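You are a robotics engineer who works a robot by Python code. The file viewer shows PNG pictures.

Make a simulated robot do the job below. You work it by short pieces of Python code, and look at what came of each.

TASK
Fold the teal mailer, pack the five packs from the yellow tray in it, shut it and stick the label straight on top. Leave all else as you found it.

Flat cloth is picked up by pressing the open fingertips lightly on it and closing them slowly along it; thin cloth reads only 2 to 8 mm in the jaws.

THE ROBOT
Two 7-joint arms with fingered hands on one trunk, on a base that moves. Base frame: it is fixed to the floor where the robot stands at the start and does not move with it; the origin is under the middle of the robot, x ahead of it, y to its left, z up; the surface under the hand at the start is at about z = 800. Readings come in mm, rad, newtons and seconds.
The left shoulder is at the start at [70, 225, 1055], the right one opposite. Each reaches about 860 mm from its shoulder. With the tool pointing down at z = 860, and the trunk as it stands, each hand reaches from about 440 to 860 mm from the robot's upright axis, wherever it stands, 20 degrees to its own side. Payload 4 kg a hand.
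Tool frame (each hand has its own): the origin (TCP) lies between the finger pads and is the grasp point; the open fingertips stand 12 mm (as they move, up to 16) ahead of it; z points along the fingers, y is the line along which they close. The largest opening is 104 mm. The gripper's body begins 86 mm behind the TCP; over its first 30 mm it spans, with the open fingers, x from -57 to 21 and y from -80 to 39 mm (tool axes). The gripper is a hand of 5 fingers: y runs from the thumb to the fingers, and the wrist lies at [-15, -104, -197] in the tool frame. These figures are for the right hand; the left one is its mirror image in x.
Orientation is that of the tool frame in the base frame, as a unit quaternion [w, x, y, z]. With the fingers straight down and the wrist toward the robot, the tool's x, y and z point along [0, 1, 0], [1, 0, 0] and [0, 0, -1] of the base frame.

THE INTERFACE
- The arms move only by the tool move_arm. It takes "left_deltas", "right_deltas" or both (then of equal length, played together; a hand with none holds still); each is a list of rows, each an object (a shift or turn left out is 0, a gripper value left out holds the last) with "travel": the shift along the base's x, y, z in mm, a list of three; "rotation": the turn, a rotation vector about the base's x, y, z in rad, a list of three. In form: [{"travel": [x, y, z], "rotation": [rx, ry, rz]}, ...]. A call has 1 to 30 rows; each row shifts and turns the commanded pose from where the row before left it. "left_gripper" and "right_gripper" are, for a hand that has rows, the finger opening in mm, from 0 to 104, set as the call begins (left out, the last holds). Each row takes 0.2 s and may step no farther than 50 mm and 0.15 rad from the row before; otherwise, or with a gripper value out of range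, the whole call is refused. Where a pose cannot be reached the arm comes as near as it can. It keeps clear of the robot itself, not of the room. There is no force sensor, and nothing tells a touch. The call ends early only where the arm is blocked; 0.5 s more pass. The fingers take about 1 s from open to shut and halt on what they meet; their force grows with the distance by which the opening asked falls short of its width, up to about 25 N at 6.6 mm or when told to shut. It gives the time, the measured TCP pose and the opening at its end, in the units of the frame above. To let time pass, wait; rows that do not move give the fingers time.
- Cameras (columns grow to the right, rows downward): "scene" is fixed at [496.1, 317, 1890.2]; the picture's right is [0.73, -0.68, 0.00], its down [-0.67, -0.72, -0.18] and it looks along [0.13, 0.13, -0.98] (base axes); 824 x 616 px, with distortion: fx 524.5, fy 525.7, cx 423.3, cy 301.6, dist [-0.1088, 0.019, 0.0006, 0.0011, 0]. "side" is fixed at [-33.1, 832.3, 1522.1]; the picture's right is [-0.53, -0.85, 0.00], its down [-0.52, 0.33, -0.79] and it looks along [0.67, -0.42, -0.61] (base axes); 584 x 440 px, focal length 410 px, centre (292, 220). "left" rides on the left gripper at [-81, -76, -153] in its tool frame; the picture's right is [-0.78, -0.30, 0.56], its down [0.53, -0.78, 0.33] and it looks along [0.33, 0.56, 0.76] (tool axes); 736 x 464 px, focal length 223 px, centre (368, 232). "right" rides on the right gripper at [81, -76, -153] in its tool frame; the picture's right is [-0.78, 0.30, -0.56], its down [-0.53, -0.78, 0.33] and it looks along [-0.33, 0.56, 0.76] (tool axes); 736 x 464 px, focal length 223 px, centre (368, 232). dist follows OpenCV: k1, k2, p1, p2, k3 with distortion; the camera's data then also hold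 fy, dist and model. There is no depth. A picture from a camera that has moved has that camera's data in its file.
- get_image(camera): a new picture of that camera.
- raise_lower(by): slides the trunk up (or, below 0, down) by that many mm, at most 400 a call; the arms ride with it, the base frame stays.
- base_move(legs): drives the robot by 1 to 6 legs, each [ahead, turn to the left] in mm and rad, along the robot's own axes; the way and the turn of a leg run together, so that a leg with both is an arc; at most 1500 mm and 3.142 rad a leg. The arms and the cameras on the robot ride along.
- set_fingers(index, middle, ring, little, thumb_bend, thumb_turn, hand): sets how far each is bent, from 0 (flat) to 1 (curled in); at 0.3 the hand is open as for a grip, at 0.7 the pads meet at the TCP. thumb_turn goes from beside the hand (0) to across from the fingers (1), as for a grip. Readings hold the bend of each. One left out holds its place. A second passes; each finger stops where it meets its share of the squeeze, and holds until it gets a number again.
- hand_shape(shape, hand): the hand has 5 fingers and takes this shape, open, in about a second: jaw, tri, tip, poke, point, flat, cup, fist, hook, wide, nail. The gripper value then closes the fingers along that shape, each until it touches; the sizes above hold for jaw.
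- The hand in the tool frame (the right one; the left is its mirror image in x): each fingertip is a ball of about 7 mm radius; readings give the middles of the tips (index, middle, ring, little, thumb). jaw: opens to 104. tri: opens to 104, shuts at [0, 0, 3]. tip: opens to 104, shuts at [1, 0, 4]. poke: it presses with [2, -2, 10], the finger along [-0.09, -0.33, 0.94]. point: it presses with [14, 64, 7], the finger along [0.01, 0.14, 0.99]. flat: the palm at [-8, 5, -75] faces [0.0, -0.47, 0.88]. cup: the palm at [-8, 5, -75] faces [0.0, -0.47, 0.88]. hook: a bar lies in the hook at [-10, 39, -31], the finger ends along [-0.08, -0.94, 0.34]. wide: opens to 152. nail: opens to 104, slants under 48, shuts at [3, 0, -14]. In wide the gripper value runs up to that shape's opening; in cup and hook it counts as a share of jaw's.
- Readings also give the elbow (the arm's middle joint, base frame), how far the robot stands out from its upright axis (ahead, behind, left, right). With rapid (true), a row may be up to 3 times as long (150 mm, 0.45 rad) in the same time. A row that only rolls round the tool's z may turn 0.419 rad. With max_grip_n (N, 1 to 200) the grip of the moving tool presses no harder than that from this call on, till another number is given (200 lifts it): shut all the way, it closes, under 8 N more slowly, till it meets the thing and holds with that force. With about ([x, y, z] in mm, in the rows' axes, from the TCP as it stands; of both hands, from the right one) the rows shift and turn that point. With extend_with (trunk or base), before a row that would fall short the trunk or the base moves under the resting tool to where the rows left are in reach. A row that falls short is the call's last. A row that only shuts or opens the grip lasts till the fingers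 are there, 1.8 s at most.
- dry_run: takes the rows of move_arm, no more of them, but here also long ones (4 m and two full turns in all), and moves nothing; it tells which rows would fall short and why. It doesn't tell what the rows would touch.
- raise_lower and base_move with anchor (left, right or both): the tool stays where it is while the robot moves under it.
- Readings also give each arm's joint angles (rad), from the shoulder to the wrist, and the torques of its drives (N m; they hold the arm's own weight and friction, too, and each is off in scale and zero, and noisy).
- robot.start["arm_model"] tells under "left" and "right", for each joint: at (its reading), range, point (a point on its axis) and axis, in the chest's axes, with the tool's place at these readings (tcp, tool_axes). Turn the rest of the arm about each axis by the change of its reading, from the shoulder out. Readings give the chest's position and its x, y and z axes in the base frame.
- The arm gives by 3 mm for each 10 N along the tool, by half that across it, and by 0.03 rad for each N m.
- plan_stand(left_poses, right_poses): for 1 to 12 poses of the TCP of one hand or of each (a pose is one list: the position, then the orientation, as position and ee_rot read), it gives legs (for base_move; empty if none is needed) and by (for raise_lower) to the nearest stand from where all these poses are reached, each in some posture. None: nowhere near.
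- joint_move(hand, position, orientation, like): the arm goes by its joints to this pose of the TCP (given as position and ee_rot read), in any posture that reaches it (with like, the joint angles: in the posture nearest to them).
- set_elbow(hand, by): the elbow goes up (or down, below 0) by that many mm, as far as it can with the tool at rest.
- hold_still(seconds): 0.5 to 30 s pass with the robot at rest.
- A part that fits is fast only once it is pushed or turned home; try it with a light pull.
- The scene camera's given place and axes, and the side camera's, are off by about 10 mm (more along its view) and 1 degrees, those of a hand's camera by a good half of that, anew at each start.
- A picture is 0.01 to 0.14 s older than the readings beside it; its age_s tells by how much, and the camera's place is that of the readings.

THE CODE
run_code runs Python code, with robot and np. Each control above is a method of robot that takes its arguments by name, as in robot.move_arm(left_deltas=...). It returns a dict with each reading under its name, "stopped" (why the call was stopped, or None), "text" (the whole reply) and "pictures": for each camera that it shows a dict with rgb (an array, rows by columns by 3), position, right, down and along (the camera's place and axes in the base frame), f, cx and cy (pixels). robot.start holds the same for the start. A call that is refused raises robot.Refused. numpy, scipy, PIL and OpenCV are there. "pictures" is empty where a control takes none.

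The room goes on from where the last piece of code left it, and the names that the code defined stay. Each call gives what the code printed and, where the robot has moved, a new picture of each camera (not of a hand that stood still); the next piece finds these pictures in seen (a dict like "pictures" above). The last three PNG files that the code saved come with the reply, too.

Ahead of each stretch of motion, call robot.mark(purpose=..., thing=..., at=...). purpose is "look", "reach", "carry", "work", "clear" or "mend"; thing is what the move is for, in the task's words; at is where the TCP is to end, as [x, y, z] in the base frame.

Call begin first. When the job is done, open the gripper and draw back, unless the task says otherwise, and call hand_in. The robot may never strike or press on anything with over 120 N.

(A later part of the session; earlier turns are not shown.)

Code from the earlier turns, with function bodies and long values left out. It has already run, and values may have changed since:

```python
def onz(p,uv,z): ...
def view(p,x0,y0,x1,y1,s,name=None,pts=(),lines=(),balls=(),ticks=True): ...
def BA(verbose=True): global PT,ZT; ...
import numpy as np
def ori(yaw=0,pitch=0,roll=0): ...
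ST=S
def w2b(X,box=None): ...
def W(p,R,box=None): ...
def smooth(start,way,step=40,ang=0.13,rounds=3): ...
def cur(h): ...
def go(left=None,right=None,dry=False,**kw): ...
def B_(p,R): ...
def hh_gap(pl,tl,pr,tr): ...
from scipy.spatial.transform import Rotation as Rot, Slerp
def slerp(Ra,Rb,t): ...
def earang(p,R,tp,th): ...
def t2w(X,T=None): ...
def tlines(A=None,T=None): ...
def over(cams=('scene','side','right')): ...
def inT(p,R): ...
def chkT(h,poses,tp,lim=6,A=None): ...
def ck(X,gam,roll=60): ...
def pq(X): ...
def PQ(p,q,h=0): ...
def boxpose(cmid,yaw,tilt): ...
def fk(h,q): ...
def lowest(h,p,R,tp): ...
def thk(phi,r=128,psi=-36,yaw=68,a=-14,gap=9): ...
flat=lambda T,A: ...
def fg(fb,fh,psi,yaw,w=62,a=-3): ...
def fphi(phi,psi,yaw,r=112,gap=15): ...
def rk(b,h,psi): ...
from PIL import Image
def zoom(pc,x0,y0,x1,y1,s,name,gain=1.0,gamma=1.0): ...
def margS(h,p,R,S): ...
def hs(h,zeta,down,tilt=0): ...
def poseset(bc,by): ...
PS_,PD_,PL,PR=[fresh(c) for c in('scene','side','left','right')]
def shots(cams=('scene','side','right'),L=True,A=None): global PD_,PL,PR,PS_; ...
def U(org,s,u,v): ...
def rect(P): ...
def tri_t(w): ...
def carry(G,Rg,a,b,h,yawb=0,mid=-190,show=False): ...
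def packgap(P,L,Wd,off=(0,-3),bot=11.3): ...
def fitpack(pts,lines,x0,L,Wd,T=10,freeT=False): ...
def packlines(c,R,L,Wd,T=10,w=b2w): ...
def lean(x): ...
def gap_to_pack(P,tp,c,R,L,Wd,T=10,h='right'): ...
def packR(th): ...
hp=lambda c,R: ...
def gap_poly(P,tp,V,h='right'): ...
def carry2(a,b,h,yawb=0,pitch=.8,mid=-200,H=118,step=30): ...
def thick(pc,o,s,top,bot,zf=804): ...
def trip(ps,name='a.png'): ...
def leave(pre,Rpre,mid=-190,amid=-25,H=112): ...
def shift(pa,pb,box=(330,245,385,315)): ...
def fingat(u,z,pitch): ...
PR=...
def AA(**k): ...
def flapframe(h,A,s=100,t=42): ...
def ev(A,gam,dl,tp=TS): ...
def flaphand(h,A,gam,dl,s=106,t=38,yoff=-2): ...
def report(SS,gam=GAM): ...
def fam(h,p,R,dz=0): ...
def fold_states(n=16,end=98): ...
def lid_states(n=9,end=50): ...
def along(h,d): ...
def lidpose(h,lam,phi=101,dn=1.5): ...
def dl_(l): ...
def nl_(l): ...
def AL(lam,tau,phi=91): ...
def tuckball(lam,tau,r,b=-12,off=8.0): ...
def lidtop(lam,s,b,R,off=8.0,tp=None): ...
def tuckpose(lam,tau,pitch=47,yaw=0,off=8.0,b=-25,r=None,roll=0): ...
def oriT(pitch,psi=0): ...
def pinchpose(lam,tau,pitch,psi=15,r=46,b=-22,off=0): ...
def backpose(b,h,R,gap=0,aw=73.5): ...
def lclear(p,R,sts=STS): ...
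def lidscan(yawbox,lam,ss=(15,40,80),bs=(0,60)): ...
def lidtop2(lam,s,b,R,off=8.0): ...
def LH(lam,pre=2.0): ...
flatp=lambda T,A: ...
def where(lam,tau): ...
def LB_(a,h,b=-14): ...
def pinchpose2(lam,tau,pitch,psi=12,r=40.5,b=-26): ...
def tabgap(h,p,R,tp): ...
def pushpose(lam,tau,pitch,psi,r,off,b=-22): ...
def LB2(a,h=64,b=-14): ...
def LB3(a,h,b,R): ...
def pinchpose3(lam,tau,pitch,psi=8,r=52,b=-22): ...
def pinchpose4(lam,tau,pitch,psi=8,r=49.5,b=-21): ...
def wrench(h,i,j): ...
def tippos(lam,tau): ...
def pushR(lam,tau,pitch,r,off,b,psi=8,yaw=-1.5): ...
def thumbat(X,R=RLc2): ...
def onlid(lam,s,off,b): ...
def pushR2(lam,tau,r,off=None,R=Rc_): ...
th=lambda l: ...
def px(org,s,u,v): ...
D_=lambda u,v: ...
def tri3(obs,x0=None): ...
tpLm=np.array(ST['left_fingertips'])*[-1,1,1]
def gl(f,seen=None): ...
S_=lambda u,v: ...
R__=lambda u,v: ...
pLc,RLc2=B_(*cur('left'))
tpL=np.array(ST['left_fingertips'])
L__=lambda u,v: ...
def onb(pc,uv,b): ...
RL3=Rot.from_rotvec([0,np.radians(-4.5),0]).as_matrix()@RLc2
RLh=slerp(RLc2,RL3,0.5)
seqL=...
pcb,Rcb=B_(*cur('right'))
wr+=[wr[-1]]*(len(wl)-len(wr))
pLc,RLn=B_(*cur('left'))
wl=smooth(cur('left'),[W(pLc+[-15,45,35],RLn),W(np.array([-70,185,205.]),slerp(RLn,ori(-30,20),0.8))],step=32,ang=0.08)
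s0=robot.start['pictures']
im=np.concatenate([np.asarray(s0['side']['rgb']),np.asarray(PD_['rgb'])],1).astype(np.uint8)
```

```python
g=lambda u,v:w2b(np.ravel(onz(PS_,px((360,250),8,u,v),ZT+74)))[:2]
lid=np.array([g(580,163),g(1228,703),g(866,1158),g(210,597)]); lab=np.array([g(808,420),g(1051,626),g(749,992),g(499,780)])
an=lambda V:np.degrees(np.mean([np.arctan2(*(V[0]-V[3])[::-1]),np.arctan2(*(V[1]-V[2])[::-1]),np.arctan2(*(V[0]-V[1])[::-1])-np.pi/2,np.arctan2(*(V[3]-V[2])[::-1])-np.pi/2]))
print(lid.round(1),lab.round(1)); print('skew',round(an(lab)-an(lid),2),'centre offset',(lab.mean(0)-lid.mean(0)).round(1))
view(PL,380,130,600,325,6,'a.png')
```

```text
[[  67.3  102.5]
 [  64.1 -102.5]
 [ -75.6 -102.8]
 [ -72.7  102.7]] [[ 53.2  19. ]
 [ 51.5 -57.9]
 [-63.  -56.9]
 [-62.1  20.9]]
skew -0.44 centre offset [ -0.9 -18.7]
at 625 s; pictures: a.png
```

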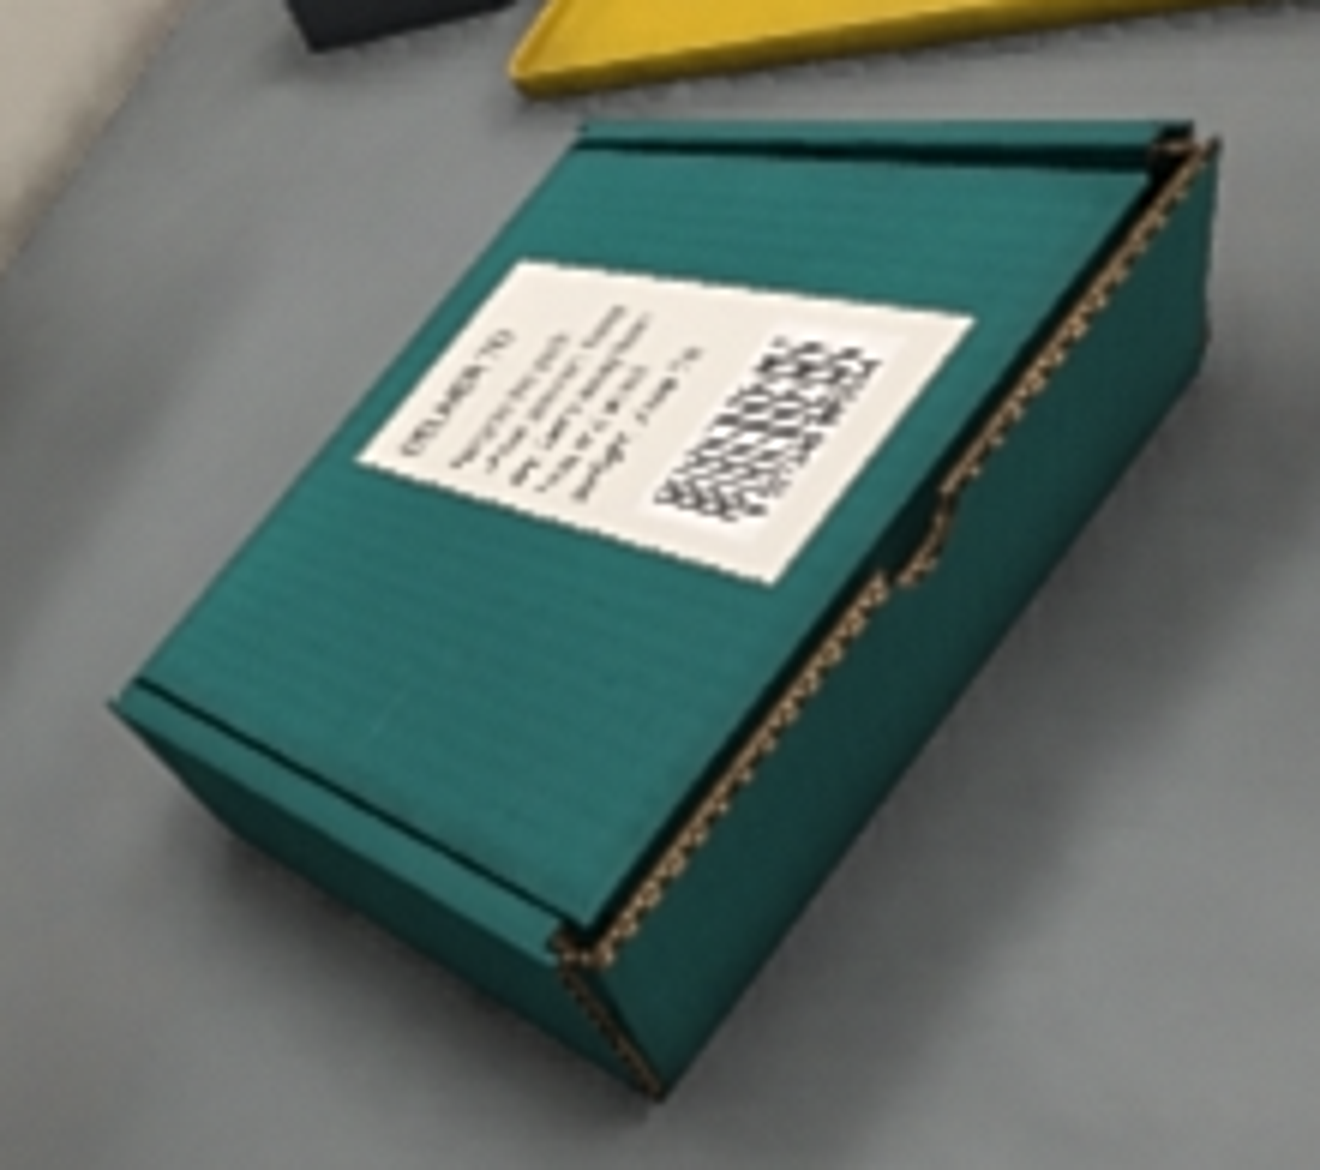

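Request:
hand_in()

```text
Handed in.
```

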